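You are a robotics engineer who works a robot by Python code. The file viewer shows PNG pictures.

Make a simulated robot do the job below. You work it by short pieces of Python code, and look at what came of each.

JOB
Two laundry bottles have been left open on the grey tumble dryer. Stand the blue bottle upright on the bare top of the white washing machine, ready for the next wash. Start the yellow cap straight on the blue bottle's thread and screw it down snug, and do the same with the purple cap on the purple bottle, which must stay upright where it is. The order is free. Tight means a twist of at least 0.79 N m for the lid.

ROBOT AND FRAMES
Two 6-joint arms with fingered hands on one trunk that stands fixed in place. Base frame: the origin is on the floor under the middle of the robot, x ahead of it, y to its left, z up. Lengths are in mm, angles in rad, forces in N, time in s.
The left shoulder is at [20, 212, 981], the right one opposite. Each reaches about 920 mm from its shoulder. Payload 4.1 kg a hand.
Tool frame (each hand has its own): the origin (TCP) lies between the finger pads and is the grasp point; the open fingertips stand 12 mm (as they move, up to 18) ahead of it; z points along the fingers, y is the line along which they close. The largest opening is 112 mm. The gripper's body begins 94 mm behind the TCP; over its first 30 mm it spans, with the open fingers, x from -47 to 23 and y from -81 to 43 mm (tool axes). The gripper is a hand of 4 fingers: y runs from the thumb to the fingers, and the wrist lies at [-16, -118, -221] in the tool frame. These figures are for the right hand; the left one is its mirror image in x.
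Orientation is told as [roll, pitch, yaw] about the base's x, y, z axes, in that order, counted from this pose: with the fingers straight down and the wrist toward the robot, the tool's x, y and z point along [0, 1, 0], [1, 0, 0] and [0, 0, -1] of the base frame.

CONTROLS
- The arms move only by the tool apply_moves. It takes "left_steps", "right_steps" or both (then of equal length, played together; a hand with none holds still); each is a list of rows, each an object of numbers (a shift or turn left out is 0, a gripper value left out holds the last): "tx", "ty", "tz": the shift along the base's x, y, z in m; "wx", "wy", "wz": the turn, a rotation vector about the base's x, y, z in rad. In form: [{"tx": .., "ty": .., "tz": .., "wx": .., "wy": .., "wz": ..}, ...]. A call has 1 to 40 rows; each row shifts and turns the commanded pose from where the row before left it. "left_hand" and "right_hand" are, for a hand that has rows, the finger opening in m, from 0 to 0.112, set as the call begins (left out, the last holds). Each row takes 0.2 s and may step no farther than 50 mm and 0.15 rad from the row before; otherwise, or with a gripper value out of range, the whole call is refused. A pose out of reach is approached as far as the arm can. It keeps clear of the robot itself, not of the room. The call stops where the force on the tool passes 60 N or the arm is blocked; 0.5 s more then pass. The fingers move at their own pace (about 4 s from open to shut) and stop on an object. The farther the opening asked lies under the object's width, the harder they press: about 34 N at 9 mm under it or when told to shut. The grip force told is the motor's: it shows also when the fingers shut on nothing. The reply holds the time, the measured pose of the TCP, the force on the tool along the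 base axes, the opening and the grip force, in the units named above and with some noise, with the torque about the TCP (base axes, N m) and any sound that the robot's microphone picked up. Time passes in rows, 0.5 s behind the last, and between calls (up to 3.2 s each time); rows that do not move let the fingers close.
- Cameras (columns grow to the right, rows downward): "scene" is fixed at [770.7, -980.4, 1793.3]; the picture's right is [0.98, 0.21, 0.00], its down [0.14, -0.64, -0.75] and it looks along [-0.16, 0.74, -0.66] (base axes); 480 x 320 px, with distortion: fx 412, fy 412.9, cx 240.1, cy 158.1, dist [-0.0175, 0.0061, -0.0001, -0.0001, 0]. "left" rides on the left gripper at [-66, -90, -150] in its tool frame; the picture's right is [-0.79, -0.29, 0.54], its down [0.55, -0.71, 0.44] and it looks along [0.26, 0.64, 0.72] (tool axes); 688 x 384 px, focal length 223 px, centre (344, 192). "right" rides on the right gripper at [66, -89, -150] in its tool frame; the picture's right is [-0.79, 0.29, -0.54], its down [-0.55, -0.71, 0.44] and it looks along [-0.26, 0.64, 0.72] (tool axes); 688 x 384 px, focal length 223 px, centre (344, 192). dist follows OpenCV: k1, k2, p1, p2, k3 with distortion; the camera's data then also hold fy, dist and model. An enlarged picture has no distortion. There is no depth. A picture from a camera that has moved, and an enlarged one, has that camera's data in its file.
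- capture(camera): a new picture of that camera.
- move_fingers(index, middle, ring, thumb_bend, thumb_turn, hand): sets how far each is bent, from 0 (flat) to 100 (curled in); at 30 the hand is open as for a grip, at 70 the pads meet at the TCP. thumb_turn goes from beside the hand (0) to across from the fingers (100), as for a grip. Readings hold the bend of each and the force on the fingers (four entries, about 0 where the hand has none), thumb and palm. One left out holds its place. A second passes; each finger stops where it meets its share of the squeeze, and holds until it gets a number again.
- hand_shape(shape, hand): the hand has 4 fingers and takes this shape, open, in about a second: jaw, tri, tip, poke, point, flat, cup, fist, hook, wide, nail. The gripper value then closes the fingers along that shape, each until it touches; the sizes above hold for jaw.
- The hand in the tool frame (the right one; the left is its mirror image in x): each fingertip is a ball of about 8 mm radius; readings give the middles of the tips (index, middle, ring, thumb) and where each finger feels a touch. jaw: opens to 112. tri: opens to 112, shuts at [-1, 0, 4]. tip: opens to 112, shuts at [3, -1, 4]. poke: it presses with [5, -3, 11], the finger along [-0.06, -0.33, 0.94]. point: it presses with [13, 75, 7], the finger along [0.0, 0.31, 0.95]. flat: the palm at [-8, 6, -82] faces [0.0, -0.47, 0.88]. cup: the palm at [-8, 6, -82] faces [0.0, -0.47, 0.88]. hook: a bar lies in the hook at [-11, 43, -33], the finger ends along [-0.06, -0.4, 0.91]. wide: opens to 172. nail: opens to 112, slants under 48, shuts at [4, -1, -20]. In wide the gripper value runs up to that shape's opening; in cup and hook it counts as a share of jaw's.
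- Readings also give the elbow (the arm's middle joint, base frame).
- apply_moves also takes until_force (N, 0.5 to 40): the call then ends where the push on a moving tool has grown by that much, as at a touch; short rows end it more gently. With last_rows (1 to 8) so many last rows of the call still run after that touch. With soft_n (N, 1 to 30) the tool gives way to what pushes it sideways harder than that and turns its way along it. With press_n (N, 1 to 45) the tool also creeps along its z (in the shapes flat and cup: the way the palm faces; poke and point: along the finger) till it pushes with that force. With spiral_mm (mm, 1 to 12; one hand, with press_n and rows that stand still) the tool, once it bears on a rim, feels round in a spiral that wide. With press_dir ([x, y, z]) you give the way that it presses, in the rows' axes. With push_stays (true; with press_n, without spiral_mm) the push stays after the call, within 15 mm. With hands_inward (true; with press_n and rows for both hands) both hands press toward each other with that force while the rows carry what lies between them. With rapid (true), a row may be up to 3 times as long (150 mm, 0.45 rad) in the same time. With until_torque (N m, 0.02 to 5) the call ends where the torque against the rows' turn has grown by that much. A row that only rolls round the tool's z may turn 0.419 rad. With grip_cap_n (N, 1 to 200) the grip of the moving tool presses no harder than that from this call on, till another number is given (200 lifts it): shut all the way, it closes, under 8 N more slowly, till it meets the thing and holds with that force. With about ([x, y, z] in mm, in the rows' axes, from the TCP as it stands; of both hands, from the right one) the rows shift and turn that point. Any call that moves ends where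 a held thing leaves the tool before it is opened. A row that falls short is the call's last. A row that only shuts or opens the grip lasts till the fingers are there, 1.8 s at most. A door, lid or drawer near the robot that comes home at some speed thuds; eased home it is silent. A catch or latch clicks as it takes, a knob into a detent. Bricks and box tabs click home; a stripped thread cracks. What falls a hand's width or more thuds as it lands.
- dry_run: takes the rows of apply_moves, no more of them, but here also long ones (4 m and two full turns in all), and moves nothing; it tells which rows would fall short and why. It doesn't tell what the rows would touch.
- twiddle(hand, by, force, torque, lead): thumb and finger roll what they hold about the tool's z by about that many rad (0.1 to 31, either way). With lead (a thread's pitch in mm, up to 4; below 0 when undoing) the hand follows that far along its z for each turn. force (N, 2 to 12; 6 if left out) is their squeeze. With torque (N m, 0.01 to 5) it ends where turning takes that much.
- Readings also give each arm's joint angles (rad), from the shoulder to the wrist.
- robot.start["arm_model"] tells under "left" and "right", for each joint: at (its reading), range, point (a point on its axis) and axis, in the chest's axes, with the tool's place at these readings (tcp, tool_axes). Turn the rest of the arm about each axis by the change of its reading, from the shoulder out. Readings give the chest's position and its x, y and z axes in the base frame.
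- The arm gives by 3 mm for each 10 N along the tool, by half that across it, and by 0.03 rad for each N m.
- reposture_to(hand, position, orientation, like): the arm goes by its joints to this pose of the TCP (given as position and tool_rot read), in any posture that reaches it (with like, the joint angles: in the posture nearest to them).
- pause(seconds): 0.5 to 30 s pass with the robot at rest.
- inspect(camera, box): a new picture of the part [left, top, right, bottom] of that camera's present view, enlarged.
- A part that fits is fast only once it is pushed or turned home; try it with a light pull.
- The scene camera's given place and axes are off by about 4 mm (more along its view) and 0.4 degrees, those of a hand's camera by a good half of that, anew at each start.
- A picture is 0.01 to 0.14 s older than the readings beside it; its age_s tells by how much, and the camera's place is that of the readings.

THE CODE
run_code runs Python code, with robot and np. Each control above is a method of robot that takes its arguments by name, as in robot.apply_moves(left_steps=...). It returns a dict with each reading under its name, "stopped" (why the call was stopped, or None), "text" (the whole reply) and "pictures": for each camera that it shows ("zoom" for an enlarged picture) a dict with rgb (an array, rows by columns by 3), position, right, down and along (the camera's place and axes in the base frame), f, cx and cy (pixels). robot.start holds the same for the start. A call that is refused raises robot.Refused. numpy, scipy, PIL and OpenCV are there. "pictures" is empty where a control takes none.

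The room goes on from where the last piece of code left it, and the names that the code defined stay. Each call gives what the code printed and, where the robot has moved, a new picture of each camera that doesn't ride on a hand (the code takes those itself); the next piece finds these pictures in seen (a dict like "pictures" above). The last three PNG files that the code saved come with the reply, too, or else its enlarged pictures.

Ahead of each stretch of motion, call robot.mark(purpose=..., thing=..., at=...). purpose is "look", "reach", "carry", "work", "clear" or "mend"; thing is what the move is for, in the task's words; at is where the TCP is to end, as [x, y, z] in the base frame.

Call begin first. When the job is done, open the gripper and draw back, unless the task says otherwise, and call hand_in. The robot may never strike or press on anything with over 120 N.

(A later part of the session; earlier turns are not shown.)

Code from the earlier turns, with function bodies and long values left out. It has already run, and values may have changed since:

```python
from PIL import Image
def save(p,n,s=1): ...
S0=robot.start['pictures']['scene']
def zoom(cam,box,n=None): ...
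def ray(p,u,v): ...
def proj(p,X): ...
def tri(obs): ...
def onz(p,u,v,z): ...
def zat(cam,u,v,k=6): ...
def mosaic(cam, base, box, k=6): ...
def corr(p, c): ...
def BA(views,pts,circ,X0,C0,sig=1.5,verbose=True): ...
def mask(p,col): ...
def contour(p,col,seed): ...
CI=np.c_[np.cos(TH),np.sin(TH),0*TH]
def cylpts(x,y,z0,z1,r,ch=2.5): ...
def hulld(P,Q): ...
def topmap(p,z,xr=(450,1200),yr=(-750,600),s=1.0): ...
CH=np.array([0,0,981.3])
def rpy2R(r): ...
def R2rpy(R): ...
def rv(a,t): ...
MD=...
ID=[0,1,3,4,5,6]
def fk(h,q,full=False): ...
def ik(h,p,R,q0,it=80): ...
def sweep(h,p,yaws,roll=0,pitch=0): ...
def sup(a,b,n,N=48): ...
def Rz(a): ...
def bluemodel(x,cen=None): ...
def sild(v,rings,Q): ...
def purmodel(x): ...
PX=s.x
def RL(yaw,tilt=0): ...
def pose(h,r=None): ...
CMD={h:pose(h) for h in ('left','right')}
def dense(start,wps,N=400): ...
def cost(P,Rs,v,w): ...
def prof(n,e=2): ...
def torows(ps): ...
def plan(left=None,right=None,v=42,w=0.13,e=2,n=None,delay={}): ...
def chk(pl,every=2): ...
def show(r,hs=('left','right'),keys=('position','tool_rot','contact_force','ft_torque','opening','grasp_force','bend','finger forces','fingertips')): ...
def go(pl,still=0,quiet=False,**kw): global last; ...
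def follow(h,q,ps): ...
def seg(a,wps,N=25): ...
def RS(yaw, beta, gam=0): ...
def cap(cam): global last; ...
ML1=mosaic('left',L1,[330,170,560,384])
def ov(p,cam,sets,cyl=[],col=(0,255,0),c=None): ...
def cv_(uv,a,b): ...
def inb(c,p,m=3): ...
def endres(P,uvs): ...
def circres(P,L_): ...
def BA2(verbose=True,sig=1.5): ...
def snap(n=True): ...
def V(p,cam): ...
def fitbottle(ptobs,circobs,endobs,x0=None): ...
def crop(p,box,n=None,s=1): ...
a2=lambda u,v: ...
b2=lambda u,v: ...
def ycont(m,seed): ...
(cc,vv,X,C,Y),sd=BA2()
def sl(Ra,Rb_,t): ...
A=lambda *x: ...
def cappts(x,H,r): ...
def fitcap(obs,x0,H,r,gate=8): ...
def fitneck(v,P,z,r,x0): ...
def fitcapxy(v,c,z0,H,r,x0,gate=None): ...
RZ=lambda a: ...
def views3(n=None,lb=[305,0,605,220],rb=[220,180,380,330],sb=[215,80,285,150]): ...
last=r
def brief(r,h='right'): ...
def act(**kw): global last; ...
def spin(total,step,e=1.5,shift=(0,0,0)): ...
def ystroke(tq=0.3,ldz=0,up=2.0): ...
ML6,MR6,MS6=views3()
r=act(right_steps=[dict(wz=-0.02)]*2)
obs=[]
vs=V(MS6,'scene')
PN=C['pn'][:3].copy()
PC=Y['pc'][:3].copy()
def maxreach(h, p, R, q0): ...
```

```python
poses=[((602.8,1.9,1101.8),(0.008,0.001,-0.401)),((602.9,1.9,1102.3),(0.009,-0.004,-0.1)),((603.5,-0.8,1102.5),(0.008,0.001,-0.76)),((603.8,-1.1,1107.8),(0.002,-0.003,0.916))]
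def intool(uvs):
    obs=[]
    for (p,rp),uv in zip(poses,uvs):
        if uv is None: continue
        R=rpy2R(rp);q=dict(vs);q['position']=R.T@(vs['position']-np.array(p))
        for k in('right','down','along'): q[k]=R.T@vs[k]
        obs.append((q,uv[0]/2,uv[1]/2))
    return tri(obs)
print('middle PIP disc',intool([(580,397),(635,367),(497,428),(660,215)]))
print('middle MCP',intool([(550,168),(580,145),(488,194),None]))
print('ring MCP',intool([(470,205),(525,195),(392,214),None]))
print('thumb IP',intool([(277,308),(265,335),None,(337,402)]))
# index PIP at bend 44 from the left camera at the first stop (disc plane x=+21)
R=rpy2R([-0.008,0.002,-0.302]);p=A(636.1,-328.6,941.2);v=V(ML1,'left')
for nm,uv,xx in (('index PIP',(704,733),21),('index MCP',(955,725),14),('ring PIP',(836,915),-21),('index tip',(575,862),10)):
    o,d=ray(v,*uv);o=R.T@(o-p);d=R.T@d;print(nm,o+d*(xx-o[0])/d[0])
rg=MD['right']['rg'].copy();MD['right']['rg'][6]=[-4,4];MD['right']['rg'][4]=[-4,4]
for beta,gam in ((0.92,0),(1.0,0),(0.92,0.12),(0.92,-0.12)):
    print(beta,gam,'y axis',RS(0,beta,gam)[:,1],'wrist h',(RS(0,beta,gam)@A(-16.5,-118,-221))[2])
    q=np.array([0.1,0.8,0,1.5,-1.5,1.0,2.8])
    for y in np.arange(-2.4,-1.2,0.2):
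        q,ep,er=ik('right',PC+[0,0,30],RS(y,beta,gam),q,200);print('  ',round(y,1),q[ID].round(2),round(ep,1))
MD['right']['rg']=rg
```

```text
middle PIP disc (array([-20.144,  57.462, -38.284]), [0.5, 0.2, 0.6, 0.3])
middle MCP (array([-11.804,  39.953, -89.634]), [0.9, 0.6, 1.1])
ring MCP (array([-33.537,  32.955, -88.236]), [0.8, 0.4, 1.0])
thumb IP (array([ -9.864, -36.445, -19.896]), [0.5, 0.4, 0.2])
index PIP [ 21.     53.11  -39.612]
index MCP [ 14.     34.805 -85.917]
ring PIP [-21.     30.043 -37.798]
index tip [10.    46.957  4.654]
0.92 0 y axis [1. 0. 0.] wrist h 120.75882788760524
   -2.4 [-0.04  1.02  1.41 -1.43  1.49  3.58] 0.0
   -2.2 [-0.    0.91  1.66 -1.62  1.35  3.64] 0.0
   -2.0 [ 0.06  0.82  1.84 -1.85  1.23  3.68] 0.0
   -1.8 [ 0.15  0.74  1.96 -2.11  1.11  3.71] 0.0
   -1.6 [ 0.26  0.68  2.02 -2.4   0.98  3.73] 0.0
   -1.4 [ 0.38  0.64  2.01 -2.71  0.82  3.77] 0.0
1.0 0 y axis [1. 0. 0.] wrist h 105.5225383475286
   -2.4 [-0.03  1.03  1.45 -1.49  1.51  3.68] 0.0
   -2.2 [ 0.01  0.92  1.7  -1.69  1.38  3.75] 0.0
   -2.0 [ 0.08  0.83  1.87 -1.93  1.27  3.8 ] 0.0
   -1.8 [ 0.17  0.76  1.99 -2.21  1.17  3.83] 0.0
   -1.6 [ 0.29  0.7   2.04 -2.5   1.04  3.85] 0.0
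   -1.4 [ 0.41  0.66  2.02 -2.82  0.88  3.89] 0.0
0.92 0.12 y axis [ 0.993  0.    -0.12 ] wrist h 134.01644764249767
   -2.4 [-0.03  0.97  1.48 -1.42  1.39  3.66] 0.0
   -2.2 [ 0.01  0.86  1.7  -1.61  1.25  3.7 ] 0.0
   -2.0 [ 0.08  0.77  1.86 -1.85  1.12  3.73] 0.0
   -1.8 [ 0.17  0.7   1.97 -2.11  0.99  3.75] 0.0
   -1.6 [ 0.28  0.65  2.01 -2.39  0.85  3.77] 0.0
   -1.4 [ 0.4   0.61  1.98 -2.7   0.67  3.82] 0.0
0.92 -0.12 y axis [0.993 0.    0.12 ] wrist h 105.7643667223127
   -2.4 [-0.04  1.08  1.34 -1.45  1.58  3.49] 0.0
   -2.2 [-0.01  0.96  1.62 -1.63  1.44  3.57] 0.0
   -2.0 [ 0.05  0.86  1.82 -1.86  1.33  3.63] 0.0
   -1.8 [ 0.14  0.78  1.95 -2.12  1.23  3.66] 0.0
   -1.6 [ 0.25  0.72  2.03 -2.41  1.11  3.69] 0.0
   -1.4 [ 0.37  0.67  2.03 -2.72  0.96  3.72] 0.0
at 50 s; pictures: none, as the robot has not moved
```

```python
from scipy.spatial import cKDTree
def solid(rings,extra):
    P=[]
    for a,b in zip(rings[:-1],rings[1:]):
        for t in (0,.5):
            r_=a*(1-t)+b*t;P+= [r_,(r_+np.roll(r_,1,0))/2,(3*r_+np.roll(r_,1,0))/4,(r_+3*np.roll(r_,1,0))/4]
    return cKDTree(np.vstack(P+extra))
BW=A(603.5,0,1087)
Tp=solid(purmodel(PX),[A(PN[0],PN[1],z)+26*CI for z in np.arange(1102,1139,4)]+[A(PN[0],PN[1],1138)+r_*CI for r_ in (5,12,19)])
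bx=np.r_[0.125+np.pi/2,2.8,[49,54,55.5,55,55,55,55,43,28,22],[27,31,31,31,31,31,30,27,24,22]]
Tb=solid(bluemodel(bx,BW),[A(BW[0],BW[1],z)+24*CI for z in np.arange(1080,1117,4)]+[A(BW[0],BW[1],1116)+r_*CI for r_ in (5,12,19)])
def chain(ps,rs):
    o=[]
    for a,b,ra,rb in zip(ps[:-1],ps[1:],rs[:-1],rs[1:]):
        for t in np.linspace(0,1,6): o.append(np.r_[np.array(a)*(1-t)+np.array(b)*t,ra*(1-t)+rb*t])
    return o
def handsph(op,shape='tri',h='right'):
    y=op/2+8;k=(y-26)*0.3
    S=chain([(10,y-1,4.5),(12,49+k,-38),(13,35,-87),(0,-30,-135),(-16,-76,-165)],[9,11,12,22,45])+chain([(-11,y,4),(-11,57.5+k,-40),(-12,40,-90),(-16,-76,-165)],[9,11,12,45])
    S+=chain([(0,-y,3.5),(0,-y-6,-20),(5,-y-8,-55),(8,-35,-105)],[9,13,14,24])
    S+=chain([(-27,-22,-48),(-31,24,-38),(-34,33,-88),(-30,-30,-135)] if shape=='tri' else [(-33,y,0),(-33,50+k,-40),(-34,33,-88),(-30,-30,-135)],[9,11,12,22])
    S+=[np.r_[-16,-118,-221,58],np.r_[66,-89,-150,30]]
    S=np.array(S)
    if shape=='flat':
        S=np.array(sum([chain([(x,118,-23),(x,38,-88),(x*.7,-30,-135),(-16,-76,-165)],[9,12,22,45]) for x in (12,-11,-34)],[])+chain([(45,10,-70),(20,-35,-110)],[10,20])+[np.r_[-16,-118,-221,58],np.r_[66,-89,-150,30]])
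    if h=='left': S[:,0]*=-1
    return S
def world(S,p,R): return S[:,:3]@R.T+p
def clear(S,p,R):
    W=world(S,p,R);over=W[:,0]+S[:,3]>543-0.124*(W[:,1]+121)
    return [round(float((T.query(W)[0]-S[:,3]).min())) for T in (Tb,Tp)]+[round(float((W[over,2]-S[over,3]).min()-849)) if over.any() else 999]
def sim(h,ps,S,q=None,pr=True):
    q=np.array(last[h+'_joint angles']) if q is None else q
    for i,(p,R) in enumerate(ps):
        q0=q.copy();ep=0
        if i:
            for t in (.25,.5,.75,1): q,ep,er=ik(h,ps[i-1][0]*(1-t)+p*t,sl(ps[i-1][1],R,t),q)
        if pr: print(h[0],i,p.round(),q[ID].round(2),'dq %.2f err %.1f'%(np.abs(q-q0).max(),ep),clear(S,p,R))
    return q
BETA=1.0
def hd(y): return A(-np.sin(y),np.cos(y),0)
def gp(c,z,y,beta=None):
    beta=BETA if beta is None else beta
    return (A(c[0],c[1],z)-3.0*hd(y),RS(y,beta))
CMD['right']=pose('right');CMD['left']=(A(604.2,4.5,968.5),rpy2R([-0.909,-0.028,0.106]))
CMD['right']=(A(603.3,2.2,1101.8),rpy2R([0.008,-0.002,-0.46]))
YP=-0.97
G=gp(PC,878,YP);pre=(G[0]+[-8,6,48],G[1])
wr=[(A(603,0,1160),RS(-0.35,0.0)),(A(600,-110,1160),RS(-0.25,0.2)),(A(610,-290,1060),RS(-0.4,0.75)),(A(632,-400,975),RS(-0.85,1.0)),pre]
plr=plan(right=wr)
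q=sim('right',plr['right']+[G],handsph(70))
sv=CMD['right'];CMD['right']=G
HV=gp(PN,1170,-1.06)
wc=[(G[0]+[-8,8,70],RS(-0.88,1.0)),(A(668,-425,1090),RS(-0.7,1.0)),(A(690,-450,1178),RS(-0.8,1.0)),HV]
plc=plan(right=wc,v=32);CMD['right']=sv
print('carry');q=sim('right',plc['right'],np.vstack([handsph(46),[[-10,0,8,33]]]),q)
print('stroke');q=sim('right',[HV]+[gp(PN,1124,y) for y in np.arange(-0.88,-2.0,-0.1)],handsph(46),q)
```

```text
r 0 [ 603.    2. 1102.] [-0.71  0.79  1.07 -0.88  1.3   1.3 ] dq 0.00 err 0.0 [10, 447, 239]
r 1 [ 603.    1. 1116.] [-0.72  0.8   1.01 -0.87  1.33  1.26] dq 0.06 err 0.0 [10, 450, 254]
r 2 [ 603.  -15. 1147.] [-0.7   0.76  0.95 -0.83  1.33  1.12] dq 0.14 err 0.0 [23, 446, 284]
r 3 [ 602.  -53. 1160.] [-0.64  0.63  1.08 -0.77  1.21  1.06] dq 0.13 err 0.0 [44, 411, 297]
r 4 [ 601.  -93. 1155.] [-0.55  0.51  1.25 -0.73  1.05  1.04] dq 0.17 err 0.0 [67, 367, 291]
r 5 [ 602. -132. 1143.] [-0.45  0.41  1.4  -0.68  0.87  1.03] dq 0.17 err 0.0 [96, 322, 278]
r 6 [ 603. -170. 1126.] [-0.34  0.34  1.52 -0.61  0.7   0.99] dq 0.17 err 0.0 [128, 278, 260]
r 7 [ 605. -206. 1107.] [-0.23  0.3   1.6  -0.49  0.54  0.91] dq 0.16 err 0.0 [154, 237, 240]
r 8 [ 608. -242. 1086.] [-0.11  0.28  1.64 -0.29  0.41  0.75] dq 0.20 err 0.0 [175, 196, 219]
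r 9 [ 611. -277. 1065.] [ 0.    0.29  1.65 -0.01  0.33  0.5 ] dq 0.28 err 0.0 [200, 154, 197]
r 10 [ 615. -311. 1042.] [0.12 0.32 1.62 0.34 0.28 0.2 ] dq 0.35 err 0.0 [226, 112, 174]
r 11 [ 620. -342. 1020.] [ 0.22  0.35  1.61  0.7   0.24 -0.11] dq 0.36 err 0.0 [251, 78, 152]
r 12 [ 626. -368.  998.] [ 0.32  0.38  1.6   1.14  0.21 -0.5 ] dq 0.44 err 0.0 [274, 55, 129]
r 13 [ 633. -394.  969.] [ 0.45  0.44  1.62  1.76  0.25 -1.09] dq 0.62 err 0.1 [296, 36, 100]
r 14 [ 639. -411.  939.] [ 0.53  0.5   1.7   2.27  0.34 -1.58] dq 0.51 err 0.0 [311, 26, 70]
r 15 [ 642. -416.  926.] [ 0.55  0.53  1.73  2.42  0.39 -1.73] dq 0.16 err 0.0 [315, 23, 57]
r 16 [ 650. -422.  878.] [ 0.59  0.64  1.71  2.48  0.48 -1.82] dq 0.11 err 0.0 [321, 14, 9]
carry
r 0 [ 650. -422.  878.] [ 0.59  0.64  1.71  2.48  0.48 -1.82] dq 0.00 err 0.0 [323, 17, -17]
r 1 [ 649. -421.  889.] [ 0.58  0.62  1.69  2.42  0.45 -1.76] dq 0.06 err 0.0 [324, 17, -6]
r 2 [ 647. -419.  915.] [ 0.55  0.57  1.65  2.23  0.37 -1.56] dq 0.20 err 0.0 [328, 17, 20]
r 3 [ 647. -417.  946.] [ 0.51  0.51  1.57  1.89  0.29 -1.21] dq 0.36 err 0.0 [328, 16, 51]
r 4 [ 649. -417.  977.] [ 0.44  0.47  1.5   1.47  0.25 -0.77] dq 0.44 err 0.0 [329, 13, 82]
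r 5 [ 653. -419. 1008.] [ 0.38  0.45  1.45  1.1   0.26 -0.38] dq 0.39 err 0.0 [331, 6, 113]
r 6 [ 659. -421. 1038.] [ 0.35  0.43  1.38  0.84  0.31 -0.11] dq 0.27 err 0.0 [336, 3, 143]
r 7 [ 664. -425. 1068.] [0.32 0.43 1.3  0.66 0.37 0.08] dq 0.19 err 0.0 [342, 17, 174]
r 8 [ 671. -429. 1098.] [0.3  0.43 1.22 0.52 0.44 0.23] dq 0.15 err 0.0 [352, 33, 204]
r 9 [ 678. -436. 1128.] [0.27 0.44 1.13 0.39 0.49 0.38] dq 0.15 err 0.0 [366, 25, 233]
r 10 [ 688. -448. 1154.] [0.25 0.46 1.03 0.24 0.53 0.55] dq 0.17 err 0.0 [386, 23, 259]
r 11 [ 707. -469. 1167.] [0.24 0.52 0.92 0.08 0.54 0.73] dq 0.18 err 0.0 [413, 12, 272]
r 12 [ 728. -492. 1171.] [ 0.23  0.6   0.79 -0.07  0.56  0.9 ] dq 0.16 err 0.0 [440, -10, 276]
r 13 [ 745. -511. 1171.] [ 0.23  0.69  0.63 -0.17  0.61  1.01] dq 0.16 err 0.0 [461, -13, 276]
r 14 [ 753. -519. 1170.] [ 0.23  0.74  0.53 -0.2   0.66  1.05] dq 0.10 err 0.0 [461, -13, 275]
stroke
r 0 [ 753. -519. 1170.] [ 0.23  0.74  0.53 -0.2   0.66  1.05] dq 0.00 err 0.0 [461, 12, 301]
r 1 [ 753. -520. 1124.] [0.32 0.9  0.23 0.15 0.86 0.67] dq 0.37 err 0.7 [459, -4, 255]
r 2 [ 753. -520. 1124.] [ 0.29  0.73  0.64 -0.01  0.56  0.83] dq 0.42 err 0.0 [458, -4, 255]
r 3 [ 753. -519. 1124.] [ 0.25  0.66  0.88 -0.32  0.38  1.18] dq 0.35 err 0.0 [444, -4, 255]
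r 4 [ 752. -519. 1124.] [ 0.25  0.61  1.11 -0.91  0.26  1.82] dq 0.63 err 0.0 [422, -4, 255]
r 5 [ 752. -519. 1124.] [ 0.26  0.59  1.22 -1.39  0.29  2.34] dq 0.53 err 0.0 [399, -4, 255]
r 6 [ 752. -518. 1124.] [ 0.24  0.59  1.25 -1.56  0.39  2.56] dq 0.21 err 0.0 [377, -4, 255]
r 7 [ 752. -518. 1124.] [ 0.21  0.6   1.25 -1.61  0.51  2.66] dq 0.12 err 0.0 [356, -4, 255]
r 8 [ 752. -518. 1124.] [ 0.17  0.63  1.22 -1.61  0.64  2.72] dq 0.13 err 0.0 [335, -4, 255]
r 9 [ 752. -518. 1124.] [ 0.13  0.67  1.17 -1.6   0.77  2.75] dq 0.13 err 0.0 [316, -4, 255]
r 10 [ 752. -517. 1124.] [ 0.1   0.72  1.1  -1.57  0.89  2.76] dq 0.12 err 0.0 [299, -4, 255]
r 11 [ 752. -517. 1124.] [ 0.06  0.79  0.98 -1.53  1.01  2.74] dq 0.12 err 0.0 [283, -4, 255]
r 12 [ 752. -517. 1124.] [ 0.03  0.88  0.8  -1.49  1.14  2.7 ] dq 0.18 err 0.0 [270, -4, 255]
at 50 s; pictures: none, as the robot has not moved
```

```python
pL,RL_=CMD['left']
Rw=RL(-0.1,0.0)
wl=[(pL-RL_[:,2]*125,RL_),(A(470,100,1040),RL(0.1,0.45)),(A(435,-40,1010),RL(0.0,0.15)),(A(455,-210,1005),Rw)]
wr=[(A(603,0,1162),RS(-0.35,0.0)),(A(600,-110,1160),RS(-0.25,0.15)),(A(612,-290,1060),RS(-0.3,0.65)),(A(632,-400,975),RS(-0.7,1.0)),pre]
pl=plan(left=wl,right=wr)
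ql=sim('left',pl['left'],handsph(88,'jaw','left'));qr=sim('right',pl['right'],handsph(70))
print(robot.dry_run(**{h+'_steps':torows(pl[h]) for h in pl})['text'])
SL,SR=handsph(88,'jaw','left'),handsph(70)
def gap(SL,a,SR,b): return round(float((np.linalg.norm(world(SL,*a)[:,None]-world(SR,*b)[None],axis=2)-SL[:,3][:,None]-SR[:,3][None]).min()))
print([gap(SL,a,SR,b) for a,b in zip(pl['left'],pl['right'])])
```

```text
l 0 [604.   4. 968.] [-0.18  0.62  1.61  1.31  0.28 -0.77] dq 0.00 err 0.0 [11, 474, 86]
l 1 [603.  14. 976.] [-0.18  0.59  1.63  1.32  0.25 -0.76] dq 0.03 err 0.0 [11, 484, 94]
l 2 [598.  38. 995.] [-0.16  0.54  1.64  1.18  0.28 -0.61] dq 0.14 err 0.0 [12, 507, 112]
l 3 [ 587.   65. 1016.] [-0.13  0.46  1.67  1.08  0.33 -0.52] dq 0.10 err 0.0 [15, 534, 133]
l 4 [ 569.   89. 1034.] [-0.09  0.39  1.71  1.07  0.39 -0.51] dq 0.08 err 0.0 [30, 561, 150]
l 5 [ 537.  101. 1043.] [-0.03  0.31  1.81  1.2   0.45 -0.63] dq 0.13 err 0.0 [43, 580, 158]
l 6 [ 502.   96. 1040.] [ 0.02  0.26  1.93  1.41  0.51 -0.84] dq 0.21 err 0.0 [50, 584, 154]
l 7 [ 474.   75. 1035.] [ 0.06  0.26  2.06  1.63  0.6  -1.06] dq 0.22 err 0.0 [54, 572, 147]
l 8 [ 457.   45. 1028.] [ 0.06  0.31  2.15  1.83  0.69 -1.26] dq 0.20 err 0.0 [57, 548, 143]
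l 9 [ 449.   11. 1021.] [ 0.03  0.38  2.21  1.98  0.79 -1.41] dq 0.16 err 0.0 [53, 519, 161]
l 10 [ 445.  -25. 1016.] [-0.02  0.47  2.23  2.1   0.87 -1.51] dq 0.12 err 0.0 [51, 487, 999]
l 11 [ 444.  -60. 1013.] [-0.09  0.55  2.23  2.2   0.93 -1.57] dq 0.10 err 0.0 [54, 454, 999]
l 12 [ 445.  -96. 1010.] [-0.16  0.63  2.2   2.28  0.98 -1.6 ] dq 0.08 err 0.0 [60, 422, 999]
l 13 [ 447. -132. 1008.] [-0.22  0.71  2.15  2.34  1.02 -1.61] dq 0.08 err 0.0 [72, 389, 999]
l 14 [ 450. -167. 1006.] [-0.29  0.78  2.09  2.39  1.04 -1.6 ] dq 0.07 err 0.0 [82, 356, 999]
l 15 [ 454. -198. 1005.] [-0.34  0.84  2.02  2.42  1.05 -1.58] dq 0.07 err 0.0 [94, 328, 999]
l 16 [ 455. -210. 1005.] [-0.37  0.87  1.99  2.43  1.05 -1.57] dq 0.03 err 0.0 [101, 317, 999]
r 0 [ 603.    2. 1102.] [-0.71  0.79  1.07 -0.88  1.3   1.3 ] dq 0.00 err 0.0 [10, 447, 239]
r 1 [ 603.    1. 1116.] [-0.72  0.8   1.01 -0.87  1.33  1.26] dq 0.06 err 0.0 [10, 450, 254]
r 2 [ 603.  -14. 1147.] [-0.7   0.77  0.93 -0.83  1.35  1.11] dq 0.14 err 0.0 [24, 447, 285]
r 3 [ 602.  -51. 1161.] [-0.65  0.65  1.05 -0.78  1.24  1.04] dq 0.12 err 0.0 [44, 413, 298]
r 4 [ 601.  -92. 1156.] [-0.57  0.53  1.22 -0.74  1.09  1.02] dq 0.17 err 0.0 [67, 372, 292]
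r 5 [ 602. -131. 1143.] [-0.47  0.44  1.36 -0.69  0.93  0.99] dq 0.16 err 0.0 [96, 327, 279]
r 6 [ 604. -169. 1126.] [-0.36  0.37  1.46 -0.61  0.78  0.93] dq 0.16 err 0.0 [129, 282, 261]
r 7 [ 606. -205. 1107.] [-0.24  0.33  1.53 -0.48  0.64  0.82] dq 0.14 err 0.0 [155, 240, 241]
r 8 [ 609. -240. 1087.] [-0.12  0.32  1.55 -0.27  0.53  0.64] dq 0.20 err 0.0 [177, 200, 220]
r 9 [ 612. -275. 1066.] [-0.    0.33  1.55 -0.01  0.46  0.4 ] dq 0.27 err 0.0 [203, 156, 198]
r 10 [ 616. -310. 1043.] [0.12 0.35 1.53 0.3  0.42 0.14] dq 0.31 err 0.0 [230, 115, 176]
r 11 [ 621. -340. 1021.] [ 0.23  0.38  1.52  0.6   0.38 -0.11] dq 0.31 err 0.0 [255, 80, 153]
r 12 [ 626. -366. 1000.] [ 0.32  0.41  1.52  0.91  0.35 -0.35] dq 0.30 err 0.0 [276, 55, 132]
r 13 [ 631. -387.  978.] [ 0.4   0.44  1.54  1.25  0.32 -0.64] dq 0.34 err 0.0 [293, 37, 109]
r 14 [ 636. -403.  954.] [ 0.48  0.48  1.59  1.71  0.3  -1.06] dq 0.46 err 0.0 [306, 27, 85]
r 15 [ 640. -413.  934.] [ 0.54  0.51  1.68  2.22  0.35 -1.54] dq 0.51 err 0.0 [313, 23, 65]
r 16 [ 642. -416.  926.] [ 0.55  0.53  1.73  2.42  0.39 -1.73] dq 0.20 err 0.0 [315, 23, 57]
every row is in reach
left fingertips at the last pose, as now bent (base frame): [[490.0, -218.0, 1016.0], [489.0, -218.0, 996.0], [487.0, -215.0, 976.0], [418.0, -209.0, 1005.0]]
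right fingertips at the last pose, as now bent (base frame): [[664.0, -435.0, 931.0], [656.0, -440.0, 915.0], [573.0, -435.0, 937.0], [626.0, -391.0, 923.0]]
[32, 42, 80, 137, 182, 218, 242, 255, 259, 259, 255, 249, 238, 223, 196, 159, 142]
at 50 s; pictures: scene
```

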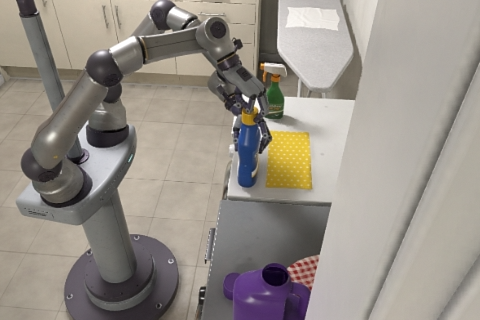

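```python
robot.mark(purpose='clear',thing='blue bottle and yellow cap',at=[603,2,1102])
r=act(left_steps=[{}],right_steps=[{}],left_hand=0.088,right_hand=0.070);show(r)
assert r['left_opening']>78 and r['right_opening']>62
CMD['left']=pose('left');CMD['right']=pose('right')
pl=plan(left=wl,right=wr)
robot.mark(purpose='reach',thing='purple cap',at=[float(x) for x in G[0]])
r=go(pl);print(r['right_joint angles'],r['left_joint angles'])
L7,R7=snap()
MR7=mosaic('right',R7,[190,130,420,330],k=5)
Image.fromarray(ov(MR7,'right',[],[cylpts(*Y['pc'])])).save('c.png')
```

```text
t 52.3 r [603.0, 2.3, 1101.8] [0.007, 0.001, -0.47] F [0.5, 0.5, 1.1] T [0.01, -0.02, 0.03] op 69.9 [0.0, 0.0, 0.0, 0.0, 0.0, 0.0] | LF [-0.6, 0.2, -0.2] LT [0.03, 0.04, 0.01] | None []
t 52.3 stopped: None
left {'position': [602.5, 4.3, 969.8], 'tool_rot': [-0.909, -0.031, 0.071], 'contact_force': [-0.6, 0.2, -0.2], 'ft_torque': [0.03, 0.04, 0.01], 'opening': 88.7, 'grasp_force': 0.0, 'bend': [38.0, 39.0, 39.0, 39.0, 99.0], 'finger forces': [0.1, 0.1, 0.0, 0.1, 0.0, 0.0], 'fingertips': [[-11.1, 50.7, 4.9], [11.5, 51.7, 4.6], [32.9, 52.2, 0.6], [0.1, -52.6, 2.7]]}
right {'position': [603.0, 2.3, 1101.8], 'tool_rot': [0.007, 0.001, -0.47], 'contact_force': [0.5, 0.5, 1.1], 'ft_torque': [0.01, -0.02, 0.03], 'opening': 69.9, 'grasp_force': 0.2, 'bend': [45.0, 45.0, 94.0, 45.0, 99.0], 'finger forces': [0.0, 0.0, 0.0, 0.0, 0.0, 0.0], 'fingertips': [[9.7, 43.6, 3.9], [-11.2, 42.8, 4.1], [-26.2, -21.6, -44.9], [0.4, -43.6, 2.8]]}
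  > left_mean force: [0.23, 0.37, -0.4]
  > right_mean force: [-0.64, -0.13, 0.16]
  > left joints allow a turn about the tool's z of: [0.0, 0.0]
  > right joints allow a turn about the tool's z of: [0.349, -1.571]
t 56.5 stopped: None
left {'position': [457.9, -210.5, 1008.8], 'tool_rot': [-1.567, 0.016, -0.077], 'contact_force': [-0.9, -1.0, 0.4], 'ft_torque': [-0.02, -0.01, 0.01], 'opening': 88.8, 'grasp_force': 0.0, 'bend': [38.0, 39.0, 39.0, 39.0, 99.0], 'finger forces': [0.0, 0.0, 0.1, 0.0, 0.0, 0.1], 'fingertips': [[-11.1, 50.7, 4.9], [11.5, 51.7, 4.6], [32.9, 52.2, 0.6], [0.1, -52.6, 2.7]]}
right {'position': [641.9, -416.0, 926.6], 'tool_rot': [1.003, 0.001, -0.968], 'contact_force': [-0.7, -0.6, -1.0], 'ft_torque': [0.01, 0.01, 0.01], 'opening': 69.9, 'grasp_force': 0.0, 'bend': [45.0, 45.0, 94.0, 45.0, 99.0], 'finger forces': [0.1, 0.0, 0.1, 0.0, 0.1, 0.1], 'fingertips': [[9.7, 43.6, 3.9], [-11.2, 42.8, 4.1], [-26.2, -21.6, -44.9], [0.4, -43.6, 2.8]]}
  > left joints allow a turn about the tool's z of: [2.443, -0.524]
  > right joints allow a turn about the tool's z of: [0.175, -2.618]
[0.55, 0.527, 0.0, 1.723, 2.41, 0.384, -1.717] [-0.377, 0.857, 0.0, 2.0, 2.471, 1.033, -1.571]
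at 56 s; pictures: scene, l.png, r.png, c.png
```

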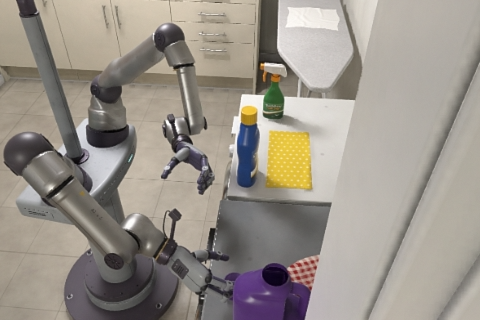

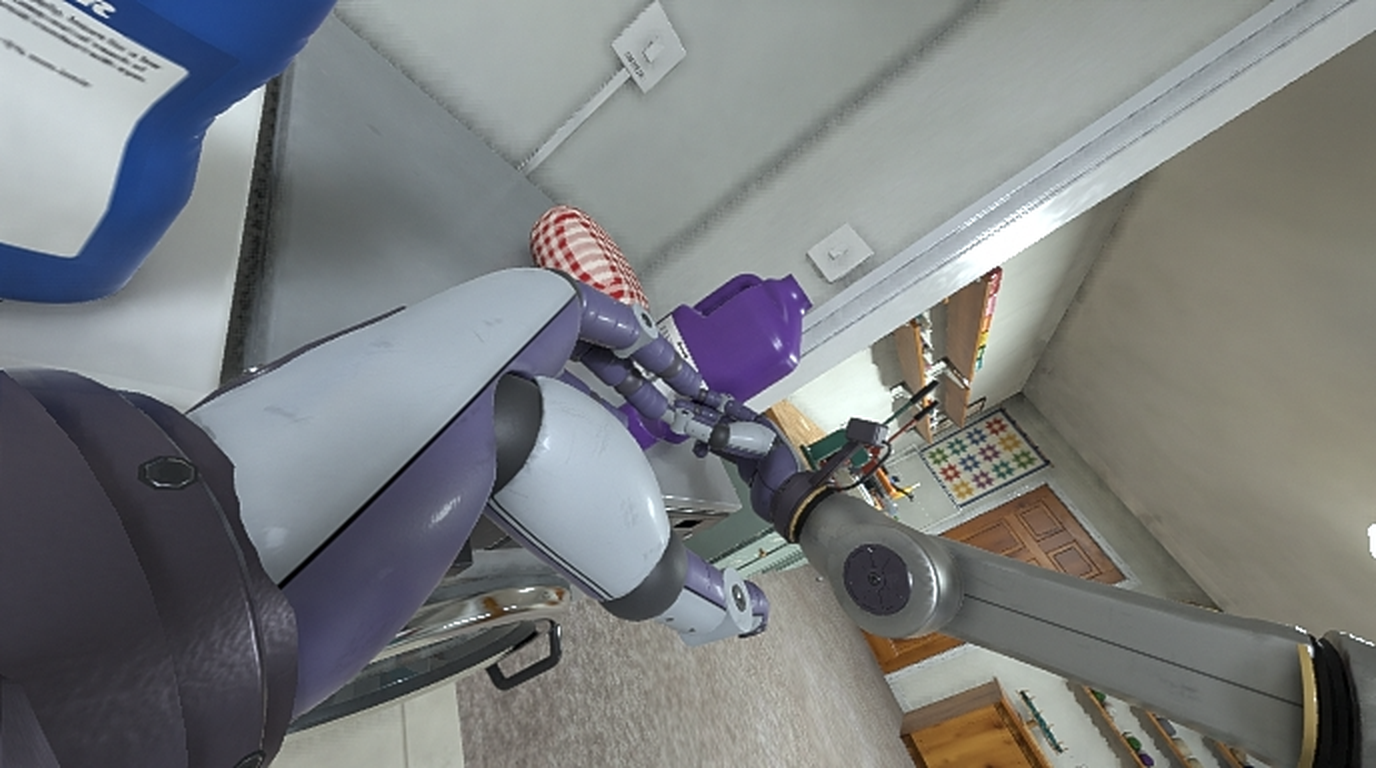

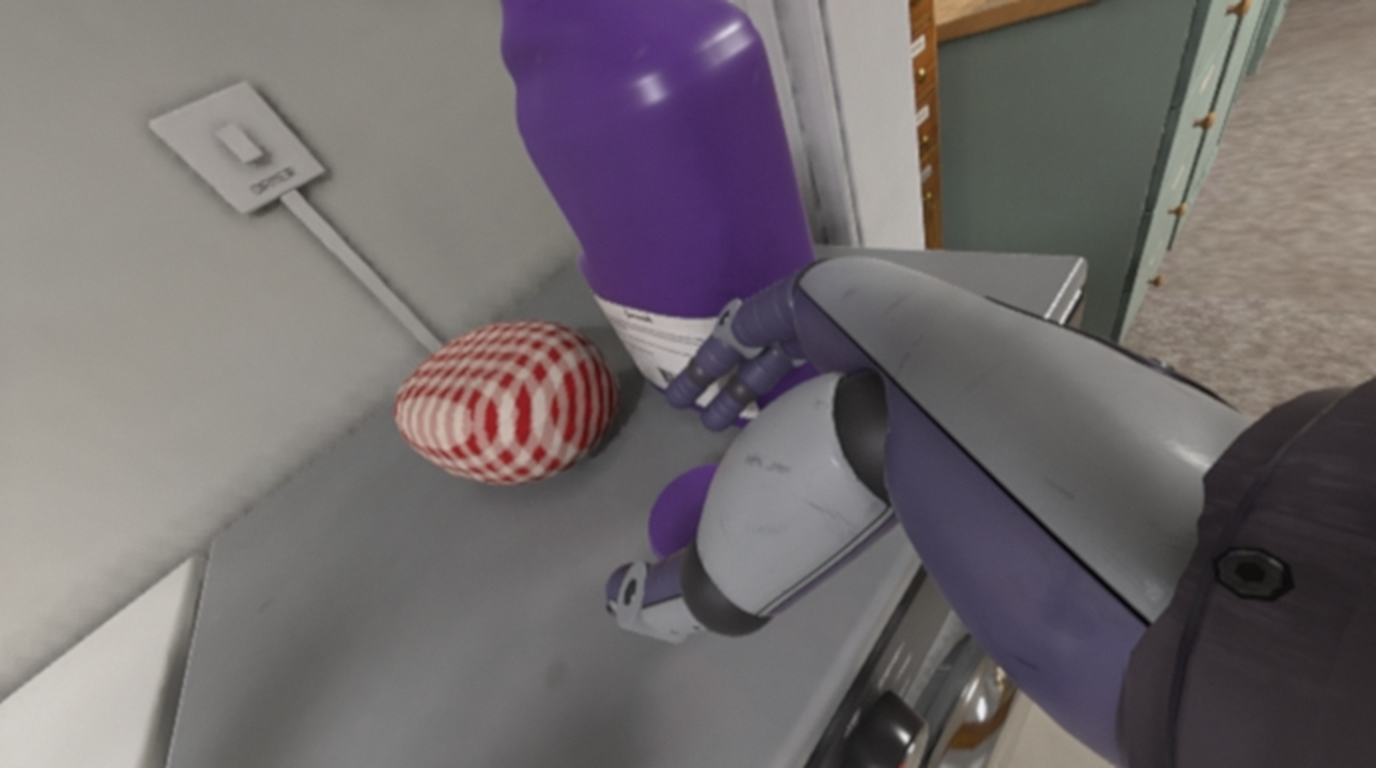

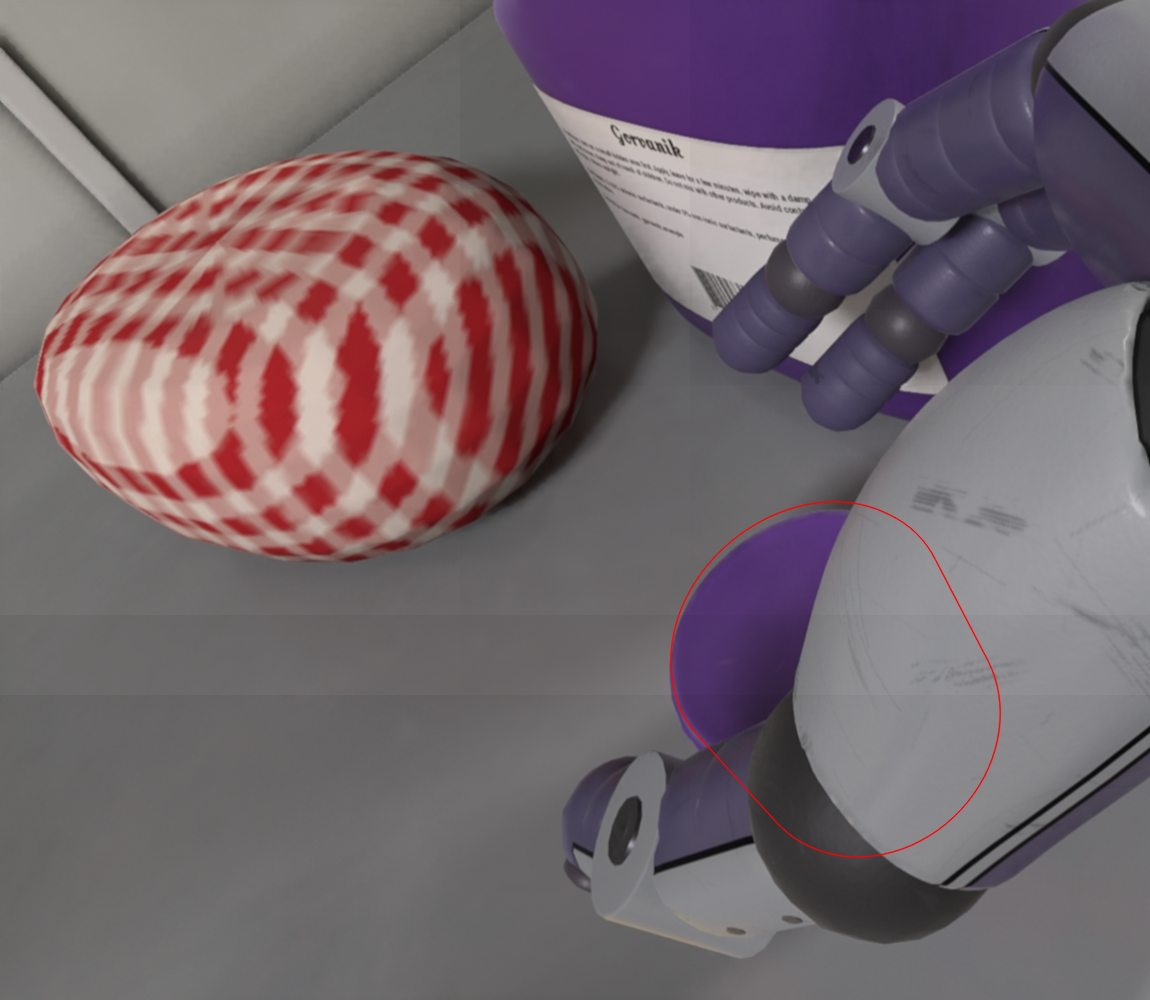

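```python
CMD['left']=pose('left')
G=gp(PC+[-0.6,0.6,0],877,YP)
pl=plan(right=[(G[0]+[0,0,34],G[1]),G],v=14)
r=go(pl)
R8=cap('right');MR8=mosaic('right',R8,[270,170,385,300])
if r['stopped'] is None and np.linalg.norm(r['right_contact_force'])<3:
    r=act(right_steps=[{}],right_hand=0.0);show(r,['right'])
R9=cap('right');MR9=mosaic('right',R9,[270,170,385,300]);L9=cap('left');ML9=mosaic('left',L9,[290,180,405,250]);MS9=mosaic('scene',S0,[180,235,270,320])
Image.fromarray(np.hstack([ov(m,'right',[],[cylpts(*Y['pc'])]) for m in (MR8,MR9)])).save('a.png');save(ML9,'b.png',2);save(MS9,'c.png',2)
```

```text
t 58.0 stopped: None
right {'position': [650.3, -421.0, 877.8], 'tool_rot': [1.003, 0.001, -0.968], 'contact_force': [-0.4, 0.1, 0.2], 'ft_torque': [0.01, 0.01, -0.01], 'opening': 69.9, 'grasp_force': 0.0, 'bend': [45.0, 45.0, 94.0, 45.0, 99.0], 'finger forces': [0.0, 0.1, 0.0, 0.0, 0.0, 0.0], 'fingertips': [[9.7, 43.6, 3.9], [-11.2, 42.8, 4.1], [-26.2, -21.6, -44.9], [0.4, -43.6, 2.8]]}
  > right joints allow a turn about the tool's z of: [0.349, -2.443]
t 59.5 r [650.3, -421.1, 878.0] [1.003, 0.001, -0.968] F [-0.4, -1.2, 0.9] T [-0.04, 0.03, 0.02] op 45.3 [16.5, 17.0, 0.0, 0.0, 34.1, 0.1] | LF [0.2, 0.1, -0.5] LT [0.01, 0.02, 0.0] | None []
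t 59.5 stopped: None
right {'position': [650.3, -421.1, 878.0], 'tool_rot': [1.003, 0.001, -0.968], 'contact_force': [-0.4, -1.2, 0.9], 'ft_torque': [-0.04, 0.03, 0.02], 'opening': 45.3, 'grasp_force': 34.0, 'bend': [53.0, 53.0, 98.0, 55.0, 100.0], 'finger forces': [16.5, 17.0, 0.0, 0.0, 34.1, 0.1], 'fingertips': [[9.4, 31.5, 4.4], [-11.6, 32.1, 4.6], [-27.0, -23.3, -52.6], [1.4, -33.6, 3.1]]}
  > left_mean force: [0.07, 0.0, -0.14]
  > right_mean force: [-0.1, 0.02, 0.18]
  > right_touch: [[7.9, 27.5, 3.3], [-10.1, 27.4, 4.0], -, [1.5, -28.4, 2.6]]
  > right joints allow a turn about the tool's z of: [0.349, -2.443]
at 60 s; pictures: scene, a.png, b.png, c.png
```

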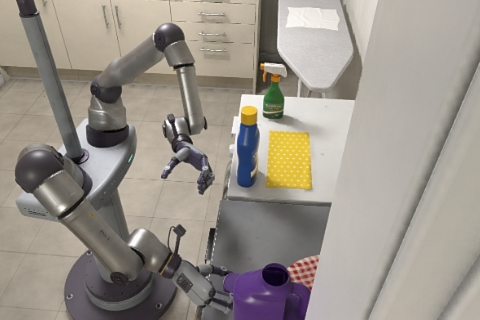

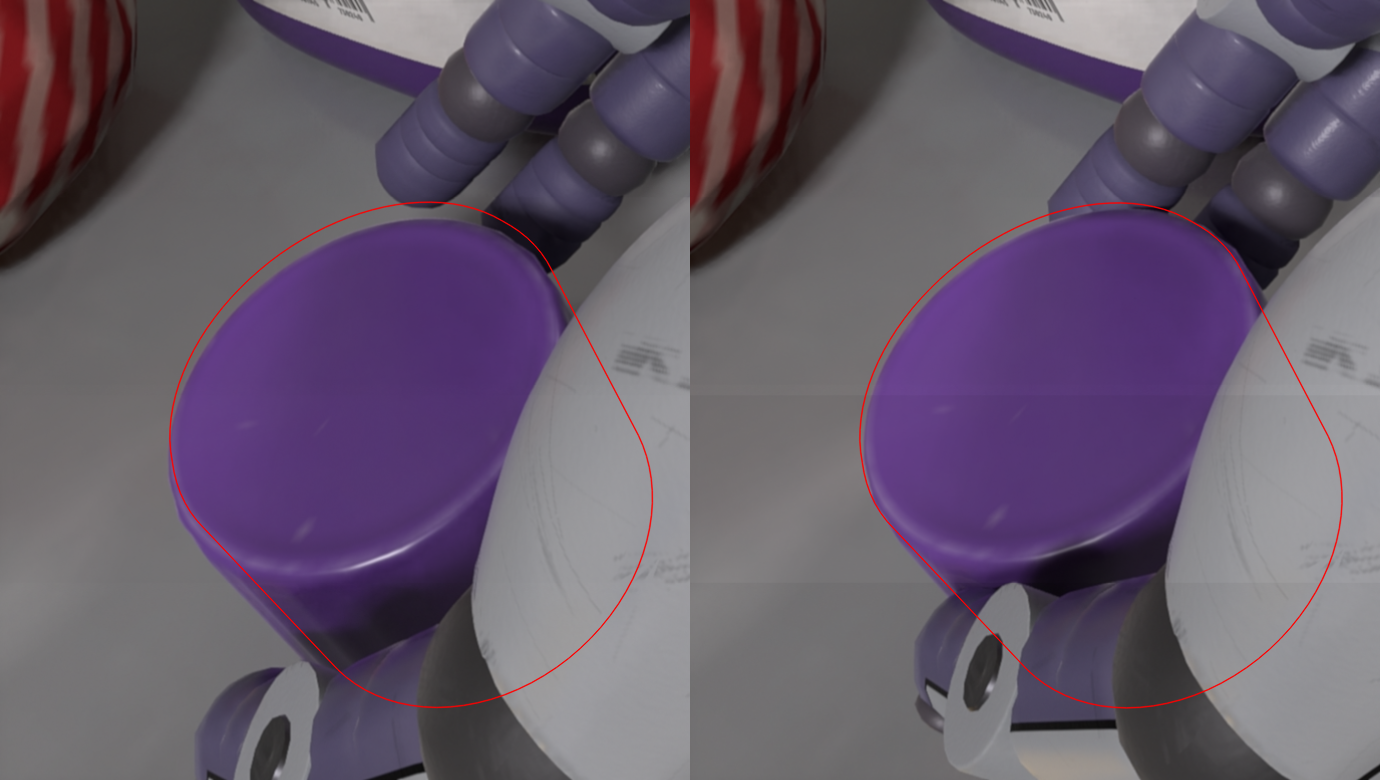

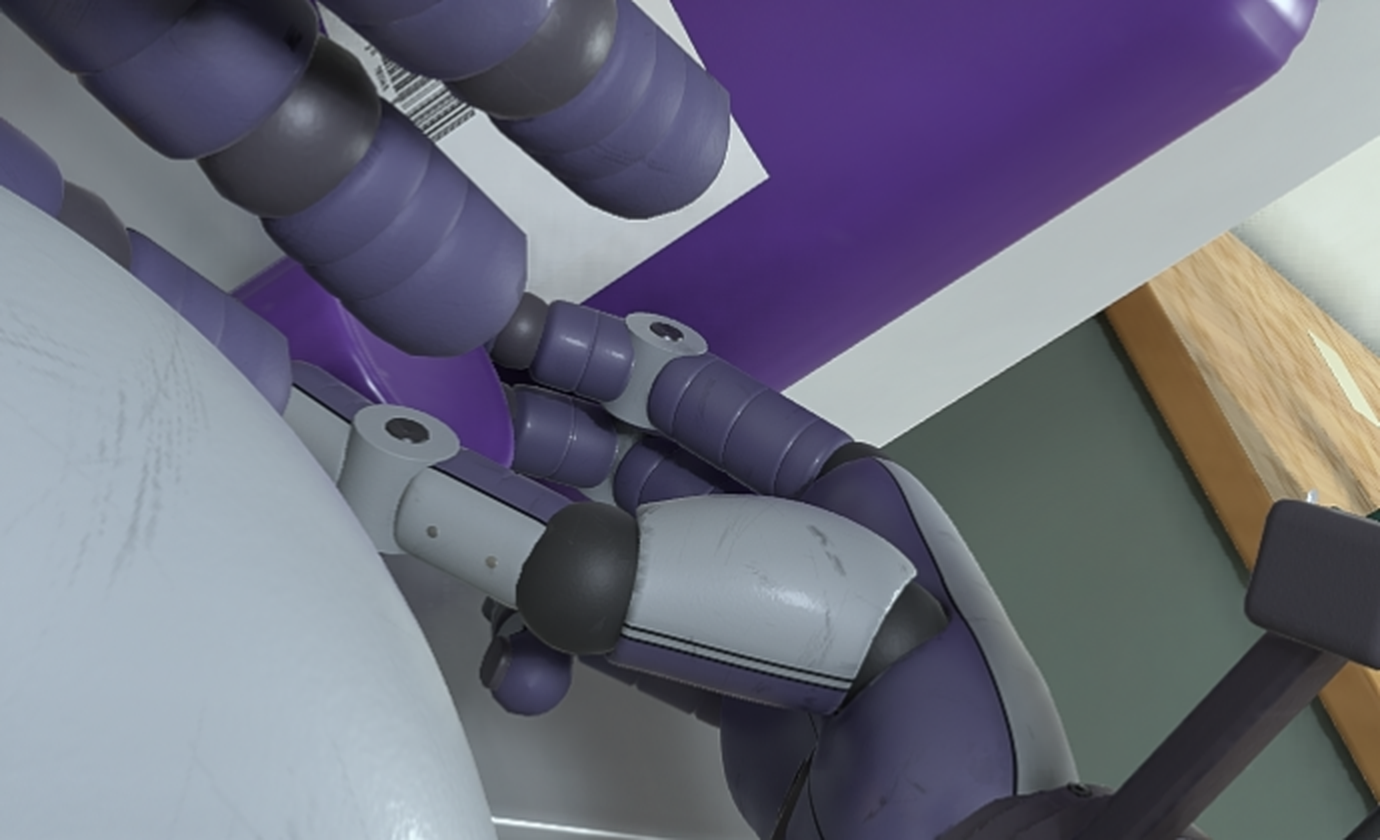

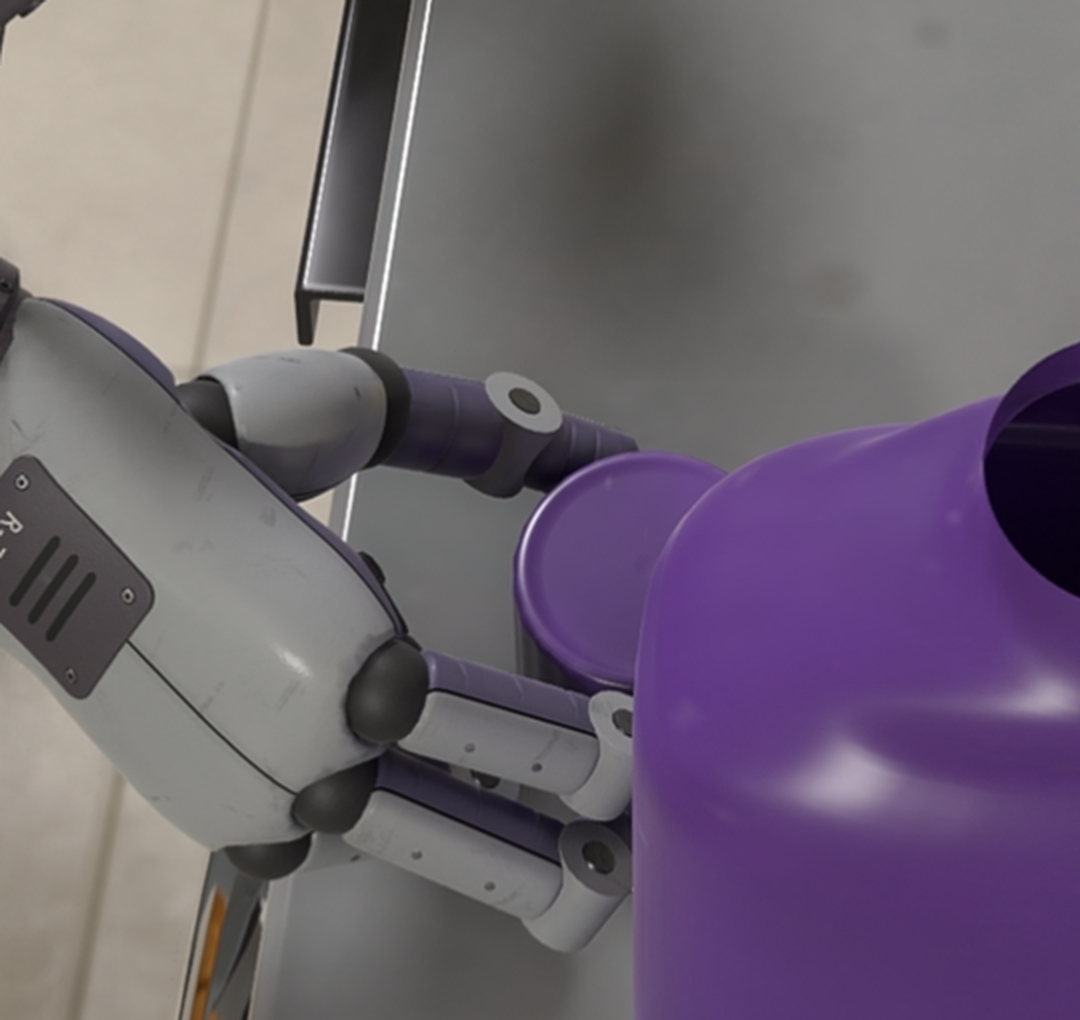

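```python
robot.mark(purpose='reach',thing='purple bottle',at=[575,-485,1005])
r=robot.hand_shape(shape='flat',hand='left');last=r;show(r,['left'])
FT=np.array(r['left_fingertips'])
Tpf=cKDTree(np.vstack([ (sup(81.7,44.5,2.875,720))@Rz(0.122).T+[PN[0],PN[1],0]])[:,:2])
def ploc(P): return (np.atleast_2d(P)-[PN[0],PN[1],0])@Rz(0.122)
tipw=A(696,-476.8,995)
for yw in (-0.25,-0.2,-0.15,-0.1,-0.05,0):
    R=RL(yw,0);p=tipw-R@FT[1]
    q,ep,er=ik('left',p,R,np.array([-0.7,1.5,0,0.6,2.3,0.4,-1.1]),300)
    W=FT[:3]@R.T+p
    print(yw,p.round(),'spare',maxreach('left',p,R,None).round(1),q[ID].round(2),round(ep,1),'gaps',(Tpf.query(W[:,:2])[0]-8).round(1))
```

```text
t 60.4 stopped: None
left {'position': [457.9, -210.4, 1008.9], 'tool_rot': [-1.567, 0.016, -0.075], 'contact_force': [0.8, 0.7, -0.3], 'ft_torque': [-0.02, -0.02, 0.0], 'opening': 105.7, 'grasp_force': 0.1, 'bend': [2.0, 2.0, 4.0, 33.0, 18.0], 'finger forces': [0.1, 0.1, 0.0, 0.0, 0.0, 0.1], 'fingertips': [[-16.9, 105.5, -26.2], [10.6, 114.8, -19.0], [38.9, 103.3, -22.5], [-50.5, 58.8, -49.8]]}
  > right_touch: [[8.8, 28.2, 1.7], [-11.2, 27.6, 4.2], -, [1.6, -28.6, 2.4]]
-0.25 [ 580. -467. 1006.] spare 6.3 [-0.74  1.71  0.03  1.07  0.44  0.26] 22.5 gaps [11.7  0.3 10.3]
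-0.2 [ 580. -473. 1006.] spare 9.6 [-0.76  1.71  0.03  1.05  0.37  0.29] 15.0 gaps [11.5  0.3  9.9]
-0.15 [ 580. -478. 1006.] spare 11.7 [-0.79  1.71  0.03  1.01  0.29  0.32] 7.5 gaps [11.4  0.3  9.6]
-0.1 [ 580. -484. 1006.] spare 12.8 [-0.81  1.71  0.04  0.95  0.21  0.39] 0.4 gaps [11.2  0.3  9.2]
-0.05 [ 580. -490. 1006.] spare 12.7 [-0.85  1.72  0.05  0.79  0.13  0.56] 0.4 gaps [10.9  0.3  8.8]
0 [ 581. -496. 1006.] spare 11.4 [-0.9   1.74  0.12  0.31 -0.01  1.04] 0.1 gaps [10.7  0.3  8.4]
at 60 s; pictures: scene
```

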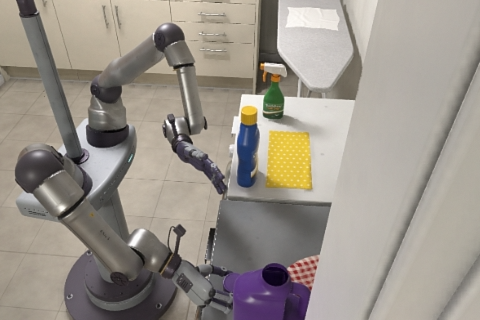

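```python
def RW(yw,pit,roll=0):
    # yaw, then pitch about the horizontal axis across the reach line (fingers down +), roll about the reach line
    d=A(np.cos(-0.79),np.sin(-0.79),0);n=np.cross([0,0,1.],d)
    return rv(d,roll)@rv(n,pit)@RL(yw,0)
dl=A(np.cos(-0.79),np.sin(-0.79),0)
q00=np.array(last['left_joint angles'])
for pit in (-0.1,0,0.08):
  for yw in (-0.15,-0.1,-0.05,0,0.05,0.1):
    R=RW(yw,pit);q=q00.copy();best=None;qa=None
    q,_=follow('left',q,seg(CMD['left'],[(tipw-dl*40-R@FT[1],R)]))
    for d in np.arange(-40,25,1.):
        q,ep,er=ik('left',tipw+dl*d-R@FT[1],R,q,60)
        if ep>0.3 or er>0.001: break
        best=d
        if d==0: qa=q[ID].round(2)
    print(pit,yw,'spare',best,qa)
```

```text
-0.1 -0.15 spare -5.0 None
-0.1 -0.1 spare -4.0 None
-0.1 -0.05 spare -4.0 None
-0.1 0 spare -5.0 None
-0.1 0.05 spare None None
-0.1 0.1 spare None None
0 -0.15 spare -2.0 None
0 -0.1 spare -1.0 None
0 -0.05 spare -1.0 None
0 0 spare 1.0 [-0.9   1.74  0.12  0.31 -0.01  1.05]
0 0.05 spare None None
0 0.1 spare None None
0.08 -0.15 spare -3.0 None
0.08 -0.1 spare -1.0 None
0.08 -0.05 spare 0.0 [-0.88  1.69  0.12  0.34  0.13  1.03]
0.08 0 spare -8.0 None
0.08 0.05 spare None None
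0.08 0.1 spare None None
at 60 s; pictures: none, as the robot has not moved
```

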